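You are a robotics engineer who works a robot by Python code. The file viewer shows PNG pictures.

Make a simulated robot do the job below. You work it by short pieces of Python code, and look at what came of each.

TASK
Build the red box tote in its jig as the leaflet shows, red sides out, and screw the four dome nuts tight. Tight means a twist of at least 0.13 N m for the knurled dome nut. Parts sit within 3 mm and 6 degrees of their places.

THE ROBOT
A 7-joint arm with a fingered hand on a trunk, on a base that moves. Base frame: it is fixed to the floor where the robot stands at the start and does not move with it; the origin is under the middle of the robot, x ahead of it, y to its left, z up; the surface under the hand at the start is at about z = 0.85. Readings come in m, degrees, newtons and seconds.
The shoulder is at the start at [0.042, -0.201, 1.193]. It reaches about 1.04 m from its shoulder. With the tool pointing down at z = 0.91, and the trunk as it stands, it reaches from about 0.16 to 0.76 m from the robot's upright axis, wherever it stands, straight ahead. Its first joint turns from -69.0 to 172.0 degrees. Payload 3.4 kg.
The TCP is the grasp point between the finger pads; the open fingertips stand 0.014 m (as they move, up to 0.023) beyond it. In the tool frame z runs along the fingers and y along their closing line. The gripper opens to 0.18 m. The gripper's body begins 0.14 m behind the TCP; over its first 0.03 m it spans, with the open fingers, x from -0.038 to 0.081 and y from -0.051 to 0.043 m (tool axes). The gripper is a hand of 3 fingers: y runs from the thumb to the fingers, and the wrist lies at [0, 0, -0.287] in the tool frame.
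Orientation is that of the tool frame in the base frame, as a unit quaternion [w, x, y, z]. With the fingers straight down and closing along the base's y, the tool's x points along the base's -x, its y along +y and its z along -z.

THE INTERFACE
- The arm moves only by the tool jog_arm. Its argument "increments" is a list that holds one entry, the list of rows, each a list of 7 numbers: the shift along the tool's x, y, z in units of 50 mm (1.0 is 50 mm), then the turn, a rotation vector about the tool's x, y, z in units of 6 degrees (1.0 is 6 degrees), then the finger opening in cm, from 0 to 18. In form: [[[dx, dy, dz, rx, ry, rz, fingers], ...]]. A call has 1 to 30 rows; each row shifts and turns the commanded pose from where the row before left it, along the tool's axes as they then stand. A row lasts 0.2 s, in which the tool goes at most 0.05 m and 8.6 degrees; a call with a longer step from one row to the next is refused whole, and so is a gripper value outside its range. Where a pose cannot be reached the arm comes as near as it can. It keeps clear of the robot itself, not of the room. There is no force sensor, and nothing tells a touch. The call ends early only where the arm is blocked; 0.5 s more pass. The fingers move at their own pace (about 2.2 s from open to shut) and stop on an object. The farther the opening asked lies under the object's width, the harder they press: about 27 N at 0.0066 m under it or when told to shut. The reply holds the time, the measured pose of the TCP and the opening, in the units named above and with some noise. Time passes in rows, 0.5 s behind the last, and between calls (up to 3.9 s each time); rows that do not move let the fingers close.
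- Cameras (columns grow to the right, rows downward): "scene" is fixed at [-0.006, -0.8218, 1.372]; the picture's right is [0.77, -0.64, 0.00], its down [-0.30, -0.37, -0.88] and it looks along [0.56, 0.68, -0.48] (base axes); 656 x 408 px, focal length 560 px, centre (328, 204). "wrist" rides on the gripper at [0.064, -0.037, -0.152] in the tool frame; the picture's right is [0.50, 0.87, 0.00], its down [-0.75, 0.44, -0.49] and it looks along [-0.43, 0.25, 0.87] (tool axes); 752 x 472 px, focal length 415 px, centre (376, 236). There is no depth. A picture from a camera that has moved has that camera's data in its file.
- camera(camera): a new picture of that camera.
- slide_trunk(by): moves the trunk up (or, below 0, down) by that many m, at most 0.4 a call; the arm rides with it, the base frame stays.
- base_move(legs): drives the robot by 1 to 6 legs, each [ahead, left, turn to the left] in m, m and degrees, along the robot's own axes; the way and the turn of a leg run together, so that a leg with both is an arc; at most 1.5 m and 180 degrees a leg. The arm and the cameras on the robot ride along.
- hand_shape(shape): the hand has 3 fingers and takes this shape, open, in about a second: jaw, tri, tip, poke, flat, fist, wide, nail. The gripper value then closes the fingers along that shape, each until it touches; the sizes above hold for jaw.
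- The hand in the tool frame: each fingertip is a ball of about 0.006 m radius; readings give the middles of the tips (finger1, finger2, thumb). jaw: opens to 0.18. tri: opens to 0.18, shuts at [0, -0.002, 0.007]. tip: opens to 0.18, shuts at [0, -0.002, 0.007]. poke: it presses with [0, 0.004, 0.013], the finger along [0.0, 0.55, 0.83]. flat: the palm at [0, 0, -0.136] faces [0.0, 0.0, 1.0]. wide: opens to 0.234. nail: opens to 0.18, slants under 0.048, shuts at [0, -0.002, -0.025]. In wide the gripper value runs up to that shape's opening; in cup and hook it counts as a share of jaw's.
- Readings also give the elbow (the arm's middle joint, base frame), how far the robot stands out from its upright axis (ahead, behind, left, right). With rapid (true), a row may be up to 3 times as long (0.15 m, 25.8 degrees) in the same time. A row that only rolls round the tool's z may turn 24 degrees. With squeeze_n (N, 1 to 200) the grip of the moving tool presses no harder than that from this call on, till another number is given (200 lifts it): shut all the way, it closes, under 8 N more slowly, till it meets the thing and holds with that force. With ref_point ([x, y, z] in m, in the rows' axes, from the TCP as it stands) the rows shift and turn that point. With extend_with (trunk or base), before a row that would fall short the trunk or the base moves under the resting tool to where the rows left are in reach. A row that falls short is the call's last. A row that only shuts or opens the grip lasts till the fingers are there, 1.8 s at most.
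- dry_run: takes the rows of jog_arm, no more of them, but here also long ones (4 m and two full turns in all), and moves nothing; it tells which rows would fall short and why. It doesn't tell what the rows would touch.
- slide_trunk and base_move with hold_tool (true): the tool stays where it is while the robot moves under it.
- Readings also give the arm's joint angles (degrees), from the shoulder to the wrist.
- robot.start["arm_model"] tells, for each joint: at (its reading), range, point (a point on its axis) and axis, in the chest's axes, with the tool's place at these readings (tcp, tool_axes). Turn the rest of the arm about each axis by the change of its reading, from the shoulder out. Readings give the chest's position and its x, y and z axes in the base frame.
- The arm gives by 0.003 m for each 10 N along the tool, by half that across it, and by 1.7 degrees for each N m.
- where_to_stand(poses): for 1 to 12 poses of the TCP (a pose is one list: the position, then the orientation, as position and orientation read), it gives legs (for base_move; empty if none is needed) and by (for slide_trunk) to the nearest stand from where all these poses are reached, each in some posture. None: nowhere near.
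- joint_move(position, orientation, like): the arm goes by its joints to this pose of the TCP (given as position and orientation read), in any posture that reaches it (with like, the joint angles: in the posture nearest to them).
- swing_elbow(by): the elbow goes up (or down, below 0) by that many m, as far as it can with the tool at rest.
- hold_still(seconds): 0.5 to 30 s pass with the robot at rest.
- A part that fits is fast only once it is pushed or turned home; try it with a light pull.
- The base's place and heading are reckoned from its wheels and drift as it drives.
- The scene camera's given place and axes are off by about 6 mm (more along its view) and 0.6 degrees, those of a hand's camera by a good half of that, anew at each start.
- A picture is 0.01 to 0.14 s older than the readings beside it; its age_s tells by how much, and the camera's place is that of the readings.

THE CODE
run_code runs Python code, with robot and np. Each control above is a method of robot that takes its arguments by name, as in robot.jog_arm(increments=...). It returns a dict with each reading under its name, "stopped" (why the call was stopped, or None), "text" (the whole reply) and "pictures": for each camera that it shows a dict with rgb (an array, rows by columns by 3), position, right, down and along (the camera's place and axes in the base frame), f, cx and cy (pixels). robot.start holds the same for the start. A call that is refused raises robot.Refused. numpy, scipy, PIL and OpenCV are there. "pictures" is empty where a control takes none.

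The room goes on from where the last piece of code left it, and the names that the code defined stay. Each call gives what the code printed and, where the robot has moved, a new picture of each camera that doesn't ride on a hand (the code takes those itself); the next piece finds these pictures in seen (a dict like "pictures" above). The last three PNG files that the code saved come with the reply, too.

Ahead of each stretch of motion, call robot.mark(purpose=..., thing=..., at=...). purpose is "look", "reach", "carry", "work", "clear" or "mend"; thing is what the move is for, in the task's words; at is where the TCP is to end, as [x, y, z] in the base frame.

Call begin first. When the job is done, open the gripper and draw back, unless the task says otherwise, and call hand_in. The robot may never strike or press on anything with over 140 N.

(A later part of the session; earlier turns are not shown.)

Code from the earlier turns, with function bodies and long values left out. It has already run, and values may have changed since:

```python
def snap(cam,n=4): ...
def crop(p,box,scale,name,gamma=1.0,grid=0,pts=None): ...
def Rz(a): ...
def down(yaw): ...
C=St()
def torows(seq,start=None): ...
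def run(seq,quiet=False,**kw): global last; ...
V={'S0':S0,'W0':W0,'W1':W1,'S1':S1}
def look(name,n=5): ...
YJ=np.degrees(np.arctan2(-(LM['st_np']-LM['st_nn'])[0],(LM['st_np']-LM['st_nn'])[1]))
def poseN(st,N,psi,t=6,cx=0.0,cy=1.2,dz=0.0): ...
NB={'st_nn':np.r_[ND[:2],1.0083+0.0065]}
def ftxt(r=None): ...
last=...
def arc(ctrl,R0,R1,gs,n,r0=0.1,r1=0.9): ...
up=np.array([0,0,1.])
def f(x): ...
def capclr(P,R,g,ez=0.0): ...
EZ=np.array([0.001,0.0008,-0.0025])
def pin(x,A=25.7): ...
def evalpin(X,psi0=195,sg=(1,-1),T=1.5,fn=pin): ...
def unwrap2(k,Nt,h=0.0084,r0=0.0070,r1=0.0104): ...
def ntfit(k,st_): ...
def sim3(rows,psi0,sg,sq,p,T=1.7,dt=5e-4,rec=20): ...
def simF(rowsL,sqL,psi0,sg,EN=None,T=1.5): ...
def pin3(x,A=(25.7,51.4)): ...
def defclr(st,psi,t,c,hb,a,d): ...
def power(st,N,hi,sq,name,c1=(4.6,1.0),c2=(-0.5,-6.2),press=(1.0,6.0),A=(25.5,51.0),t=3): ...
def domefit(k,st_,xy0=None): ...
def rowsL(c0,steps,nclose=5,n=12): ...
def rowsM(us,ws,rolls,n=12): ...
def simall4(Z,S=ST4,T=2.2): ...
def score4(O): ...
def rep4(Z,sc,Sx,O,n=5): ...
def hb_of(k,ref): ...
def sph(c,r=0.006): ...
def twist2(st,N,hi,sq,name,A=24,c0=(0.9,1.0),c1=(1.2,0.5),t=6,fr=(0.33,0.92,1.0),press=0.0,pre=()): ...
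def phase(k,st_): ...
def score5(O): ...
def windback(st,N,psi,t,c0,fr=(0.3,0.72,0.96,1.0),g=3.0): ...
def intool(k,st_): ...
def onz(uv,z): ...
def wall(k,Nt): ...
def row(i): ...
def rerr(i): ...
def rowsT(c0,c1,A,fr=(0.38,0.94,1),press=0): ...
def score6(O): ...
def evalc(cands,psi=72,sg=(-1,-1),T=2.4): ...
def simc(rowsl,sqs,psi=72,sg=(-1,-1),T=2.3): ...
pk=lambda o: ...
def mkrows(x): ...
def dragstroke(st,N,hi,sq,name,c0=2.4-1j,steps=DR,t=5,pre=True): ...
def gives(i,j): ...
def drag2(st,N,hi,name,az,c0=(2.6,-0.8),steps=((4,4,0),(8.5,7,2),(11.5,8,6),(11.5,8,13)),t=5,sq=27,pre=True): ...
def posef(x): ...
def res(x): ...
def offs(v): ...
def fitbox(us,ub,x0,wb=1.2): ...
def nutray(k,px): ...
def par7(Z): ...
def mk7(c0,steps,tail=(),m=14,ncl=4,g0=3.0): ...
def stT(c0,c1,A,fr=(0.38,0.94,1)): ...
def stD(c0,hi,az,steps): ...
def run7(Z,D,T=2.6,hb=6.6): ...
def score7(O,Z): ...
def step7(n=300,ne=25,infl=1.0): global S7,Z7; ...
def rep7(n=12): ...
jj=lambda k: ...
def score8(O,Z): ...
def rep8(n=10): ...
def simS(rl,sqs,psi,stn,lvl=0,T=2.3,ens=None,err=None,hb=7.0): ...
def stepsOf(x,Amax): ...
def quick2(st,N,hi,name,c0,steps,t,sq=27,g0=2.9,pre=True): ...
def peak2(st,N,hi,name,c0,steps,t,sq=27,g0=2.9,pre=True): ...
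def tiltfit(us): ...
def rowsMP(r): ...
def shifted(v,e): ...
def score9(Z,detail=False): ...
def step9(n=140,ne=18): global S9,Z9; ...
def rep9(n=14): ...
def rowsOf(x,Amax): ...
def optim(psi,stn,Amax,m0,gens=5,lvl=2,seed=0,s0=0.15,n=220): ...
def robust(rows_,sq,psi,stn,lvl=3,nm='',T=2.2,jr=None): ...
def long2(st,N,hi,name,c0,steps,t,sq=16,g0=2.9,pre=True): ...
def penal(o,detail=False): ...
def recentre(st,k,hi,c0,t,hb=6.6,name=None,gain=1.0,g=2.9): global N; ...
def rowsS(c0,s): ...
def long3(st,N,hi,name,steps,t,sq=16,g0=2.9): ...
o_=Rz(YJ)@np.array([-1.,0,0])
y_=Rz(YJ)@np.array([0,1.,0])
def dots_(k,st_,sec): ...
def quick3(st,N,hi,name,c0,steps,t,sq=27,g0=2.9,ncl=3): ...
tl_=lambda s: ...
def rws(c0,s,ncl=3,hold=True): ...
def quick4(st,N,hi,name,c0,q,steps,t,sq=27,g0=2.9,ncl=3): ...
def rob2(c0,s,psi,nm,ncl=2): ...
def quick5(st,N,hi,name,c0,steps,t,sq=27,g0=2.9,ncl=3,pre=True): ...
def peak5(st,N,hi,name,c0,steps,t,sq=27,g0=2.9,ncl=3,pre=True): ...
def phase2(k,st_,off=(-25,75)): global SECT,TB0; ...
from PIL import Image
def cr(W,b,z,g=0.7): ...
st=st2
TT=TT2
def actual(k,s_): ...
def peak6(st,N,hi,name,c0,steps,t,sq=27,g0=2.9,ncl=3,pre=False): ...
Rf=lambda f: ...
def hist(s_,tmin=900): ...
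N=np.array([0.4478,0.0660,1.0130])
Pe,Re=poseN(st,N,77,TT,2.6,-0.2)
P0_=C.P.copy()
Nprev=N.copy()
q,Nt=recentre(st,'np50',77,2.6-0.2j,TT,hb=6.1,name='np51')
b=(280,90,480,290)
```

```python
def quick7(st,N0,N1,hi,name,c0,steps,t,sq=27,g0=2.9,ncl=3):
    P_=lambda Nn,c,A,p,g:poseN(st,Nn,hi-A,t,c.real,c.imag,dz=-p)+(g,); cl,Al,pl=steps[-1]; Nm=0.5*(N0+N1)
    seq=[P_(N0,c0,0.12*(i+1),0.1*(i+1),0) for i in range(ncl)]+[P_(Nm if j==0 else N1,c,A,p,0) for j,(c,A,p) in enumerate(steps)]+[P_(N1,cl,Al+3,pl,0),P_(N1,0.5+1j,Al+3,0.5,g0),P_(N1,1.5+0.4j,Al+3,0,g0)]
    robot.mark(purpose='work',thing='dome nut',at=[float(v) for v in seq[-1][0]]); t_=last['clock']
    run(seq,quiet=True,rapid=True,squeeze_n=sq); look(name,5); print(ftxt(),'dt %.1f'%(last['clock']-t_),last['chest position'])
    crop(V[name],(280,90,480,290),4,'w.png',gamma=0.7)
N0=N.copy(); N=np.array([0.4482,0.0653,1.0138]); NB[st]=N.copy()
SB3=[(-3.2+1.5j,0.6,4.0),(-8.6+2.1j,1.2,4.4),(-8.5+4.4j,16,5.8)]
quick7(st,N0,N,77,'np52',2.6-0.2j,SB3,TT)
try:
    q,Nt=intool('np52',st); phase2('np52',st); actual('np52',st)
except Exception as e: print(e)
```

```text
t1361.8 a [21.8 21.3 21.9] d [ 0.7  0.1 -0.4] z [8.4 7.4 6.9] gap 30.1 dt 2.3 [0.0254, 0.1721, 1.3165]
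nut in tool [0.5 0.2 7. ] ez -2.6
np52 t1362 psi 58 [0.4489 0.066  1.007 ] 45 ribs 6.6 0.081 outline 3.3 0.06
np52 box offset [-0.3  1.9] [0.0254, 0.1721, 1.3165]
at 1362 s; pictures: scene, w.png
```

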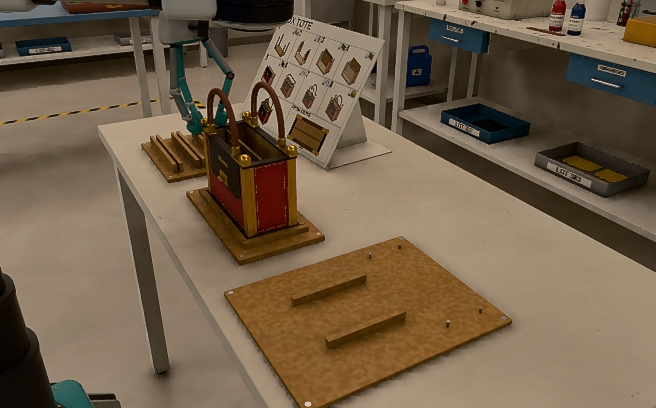

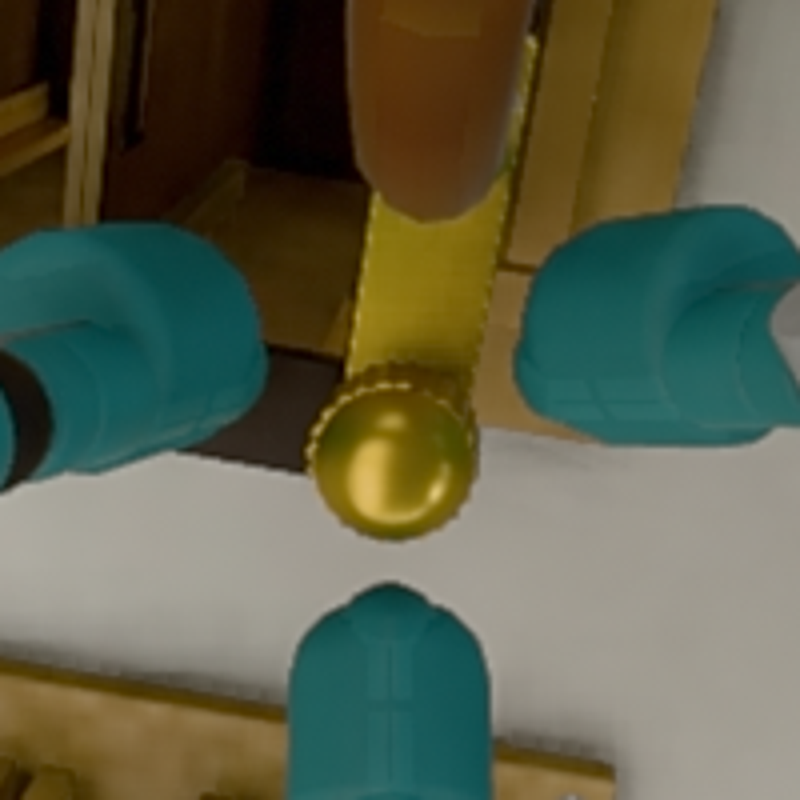

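```python
st2='st_pp'; TT2=4; N2=np.array([0.5287,0.0520,1.0135])
Pe,Re=poseN(st2,N2,76,TT2,2.5,0.1); P0_=C.P.copy(); R0_=C.R.copy()
h,out=0.03,0.018
ctrl=[P0_,P0_+up*(h+0.006)+y_*out*0.5,Pe+up*(h+0.015)+y_*out*1.4,Pe+up*0.025,Pe]
fine=arc(ctrl,R0_,Re,2.9,40,0.1,0.8); cl=np.array([capclr(P+EZ,R,g) for P,R,g in fine]); print(cl.min(0),cl[3:-6].min(0),cl.argmin(0))
seq=arc(ctrl,R0_,Re,2.9,9,0.1,0.8); txt=robot.dry_run(increments=[torows(seq)])['text']; print(txt)
assert 'every row is in reach' in txt and cl[:,1:3].min()>2.5
st=st2; TT=TT2; N=N2.copy(); NB[st]=N.copy()
robot.mark(purpose='reach',thing='dome nut',at=[float(v) for v in Pe])
run(seq,quiet=True)
look('pp40',5); print(ftxt()); q,Nt=intool('pp40',st); print('hb %.1f'%((N[2]-Nt[2])*1000),Nt); phase2('pp40',st); phase2('pp16',st); actual('pp40',st)
crop(V['pp40'],(280,90,480,290),4,'w.png',gamma=0.7)
```

```text
[ 3.1  3.2  8.5 67.7] [ 8.8  3.3  9.5 75.9] [39 39 39 39]
every row is in reach
fingertips at the last pose, as now bent (base frame): [[0.516, 0.04, 1.011], [0.525, 0.076, 1.01], [0.552, 0.05, 1.01]]
t1364.1 a [21.8 21.3 20.7] d [ 0.7  0.1 -0.9] z [8.4 7.4 7.3] gap 30.2
nut in tool [2.4 0.6 7. ] ez -3.3
hb 5.8 [0.5282 0.0522 1.0077]
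pp40 t1364 psi 76 [0.5282 0.0522 1.0077] 44 ribs 2.7 0.124 outline 2.5 0.035
pp16 t1254 psi 77 [0.5268 0.0512 1.0071] 40 ribs 7.2 0.13 outline 6.3 0.043
pp40 box offset [-0.1  1.7] [0.0267, 0.1716, 1.3146]
at 1364 s; pictures: scene, w.png
```

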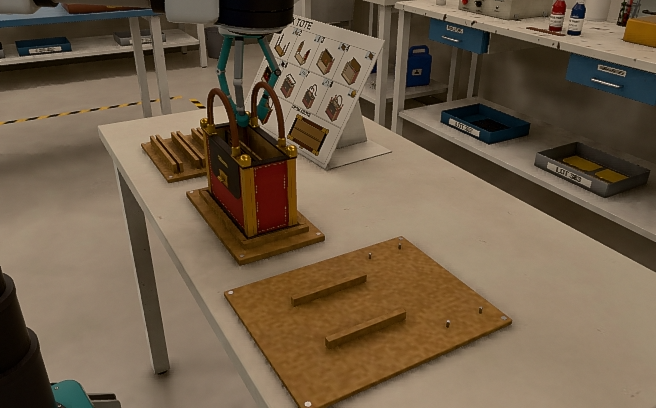

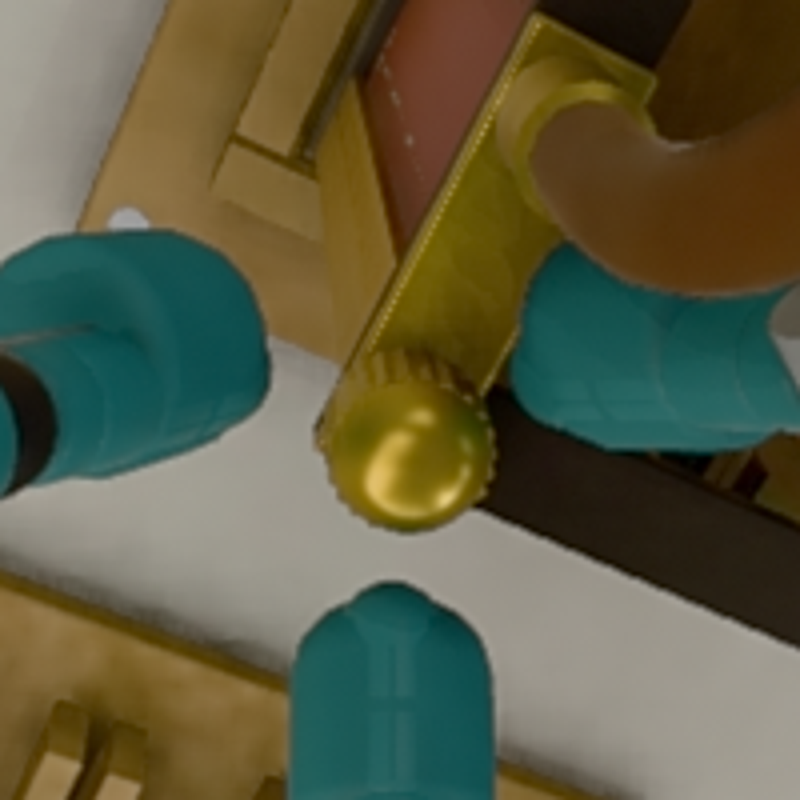

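```python
N0=np.r_[Nt[:2],N[2]+0.0001]; N=N0-y_*0.0011; NB[st]=N.copy()
SA3=[(-3.1+1.2j,0.6,4.0),(-8.3+1.0j,1.2,4.1),(-8.2+3.6j,19,5.7)]
quick7(st,N0,N,76,'pp41',2.5+0j,SA3,TT)
try:
    q,Nt=intool('pp41',st); phase2('pp41',st); actual('pp41',st)
    for k in ('pp15r','pp40','pp41'): dots_(k,st,(180,280))
except Exception as e: print(e)
```

```text
t1366.5 a [20.1 19.6 18.5] d [0.2 0.1 0.1] z [7.1 7.5 5.2] gap 29.4 dt 2.4 [0.0262, 0.1719, 1.3135]
nut in tool [ 0.6 -0.2  6.9] ez -4.1
pp41 t1366 psi 54 [0.5291 0.0516 1.0084] 51 ribs 2.8 0.077 outline 1.6 0.043
pp41 box offset [0.6 0.6] [0.0262, 0.1719, 1.3135]
pp15r dots (180, 280) 5.5 0.132
pp40 dots (180, 280) 2.4 0.136
pp41 dots (180, 280) 0.3 0.07
at 1367 s; pictures: scene, w.png
```

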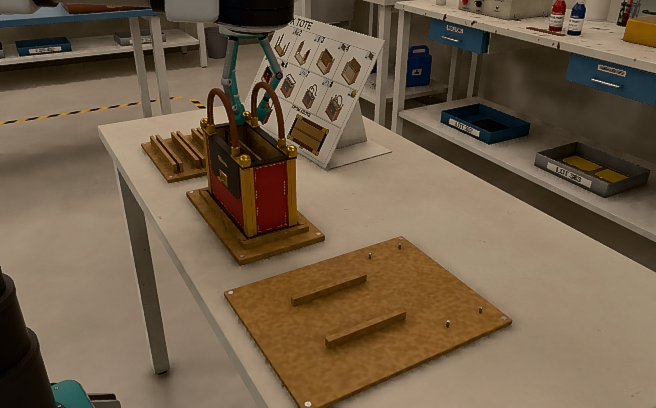

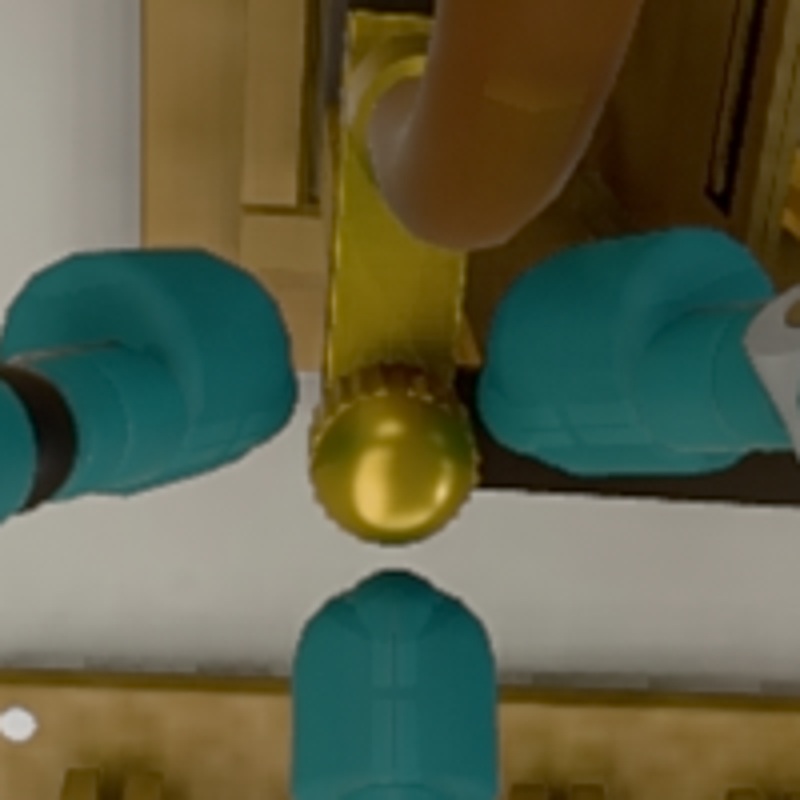

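```python
P0_=C.P.copy(); R0_=C.R.copy(); Pe=np.array([0.44,0.10,1.20]); Re=Rz(YJ)@down(60-YJ)
ctrl=[P0_,P0_+up*0.06,P0_+up*0.12+y_*0.05,Pe+y_*0.015-o_*0.03,Pe]
def gs(s): return 2.9+(9.0-2.9)*np.clip((s-0.45)/0.5,0,1)
fine=arc(ctrl,R0_,Re,2.9,40,0.2,0.9); fine=[(P,R,gs((i+1)/40)) for i,(P,R,g) in enumerate(fine)]
cl=np.array([capclr(P+EZ,R,g) for P,R,g in fine]); print(cl.min(0),cl[4:].min(0),cl.argmin(0))
seq=arc(ctrl,R0_,Re,2.9,11,0.2,0.9); seq=[(P,R,float(gs((i+1)/11))) for i,(P,R,g) in enumerate(seq)]
txt=robot.dry_run(increments=[torows(seq)])['text']; print(txt)
assert 'every row is in reach' in txt and cl[:,1:3].min()>2.5
robot.mark(purpose='clear',thing='box tote',at=[float(v) for v in Pe])
run(seq,quiet=True); print(last['position'],last['finger_gap'])
look('fin',6); Image.fromarray(cr(V['fin'],(0,0,752,472),2)).save('w.png')
Sx=snap('scene',10); V['S_fin']=Sx; crop(Sx,(170,70,350,270),5,'s.png',gamma=0.7)
```

```text
[ 7.5  5.3 18.3 70.1] [17.9 11.4 19.4 83.6] [0 0 0 0]
every row is in reach
fingertips at the last pose, as now bent (base frame): [[0.424, 0.091, 1.19], [0.441, 0.121, 1.19], [0.457, 0.091, 1.191]]
[0.4394, 0.1014, 1.198] 0.0893
at 1369 s; pictures: scene, w.png, s.png
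```

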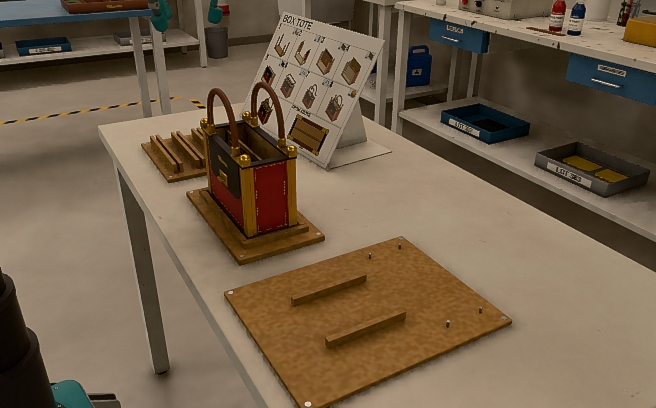

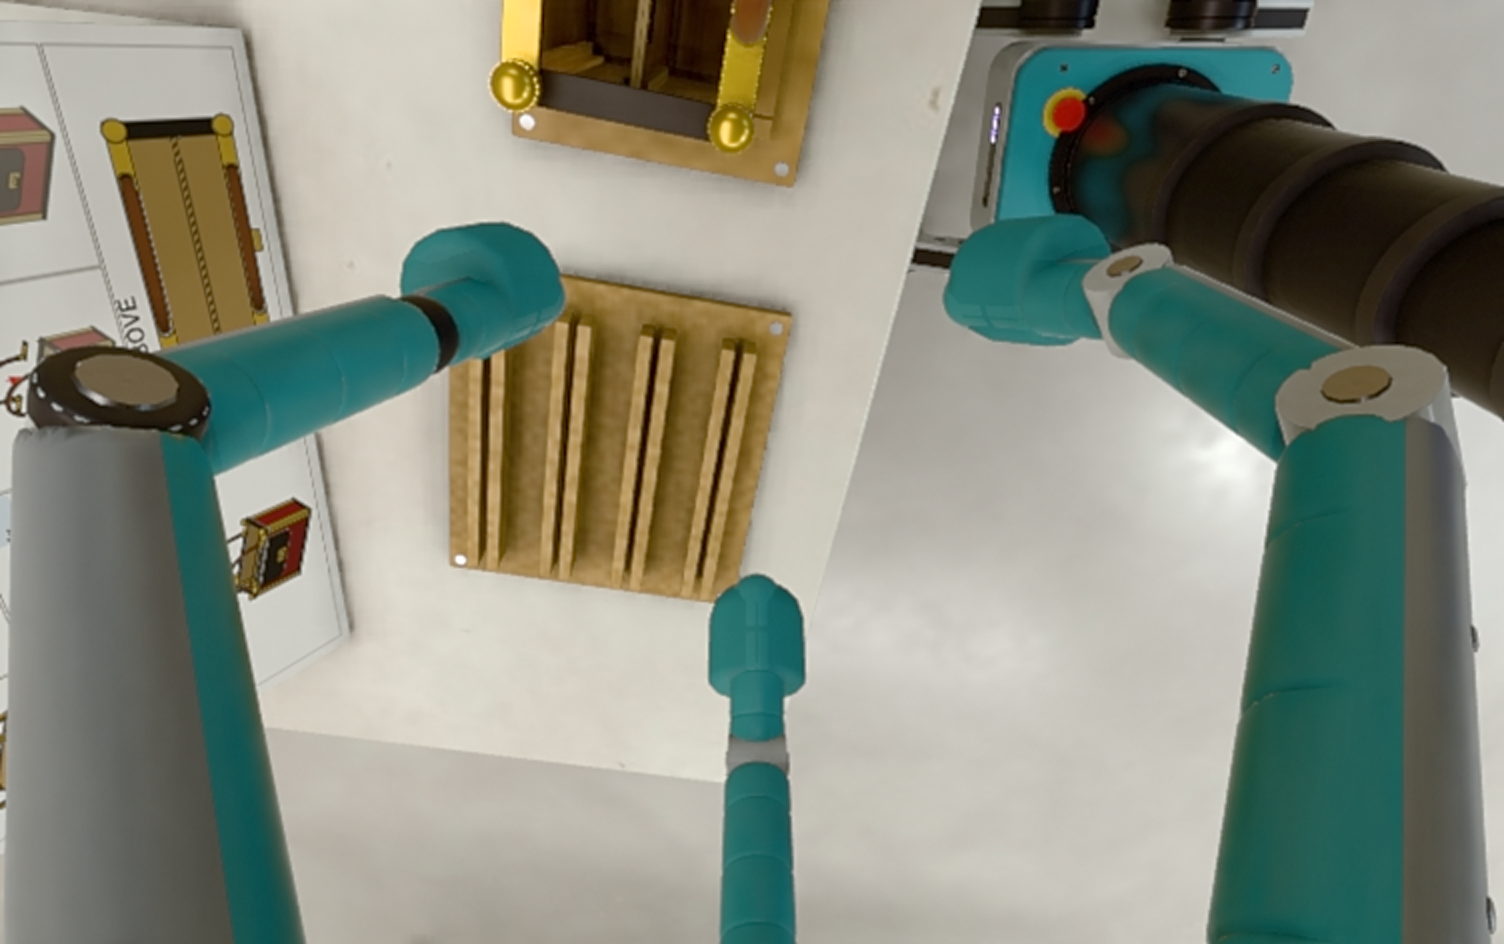

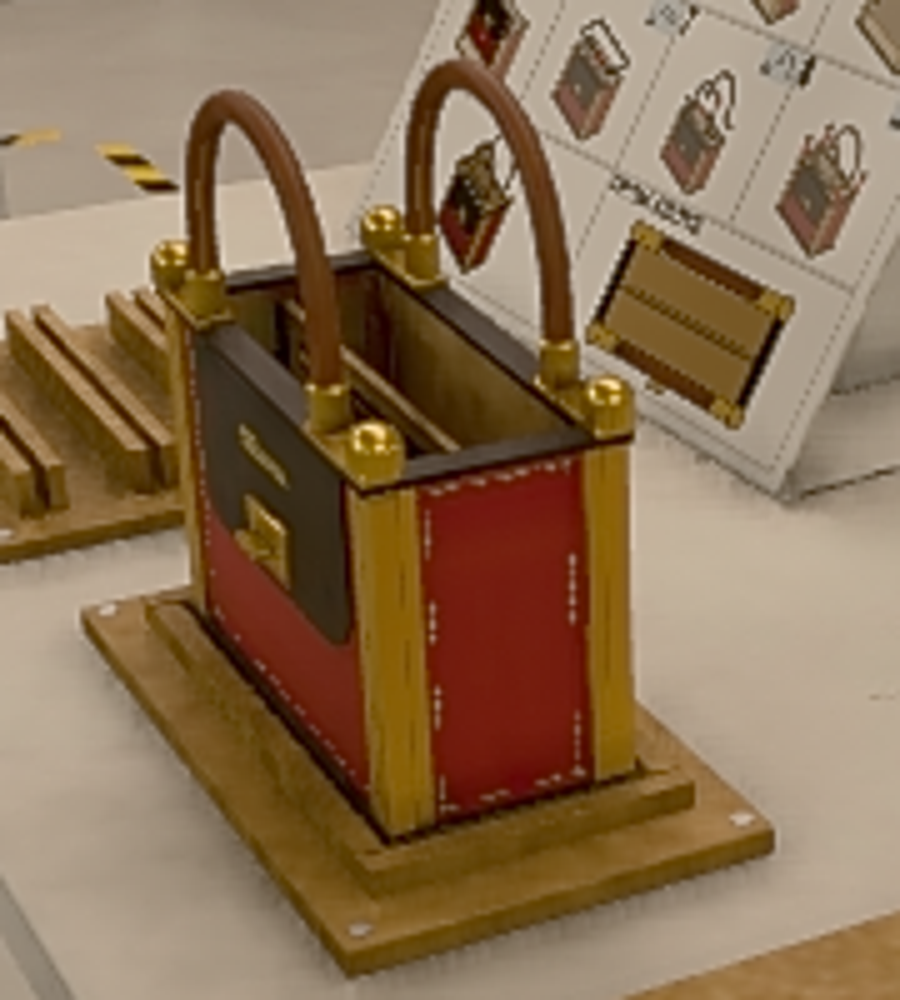

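Request:
hand_in()

```text
Handed in.
```

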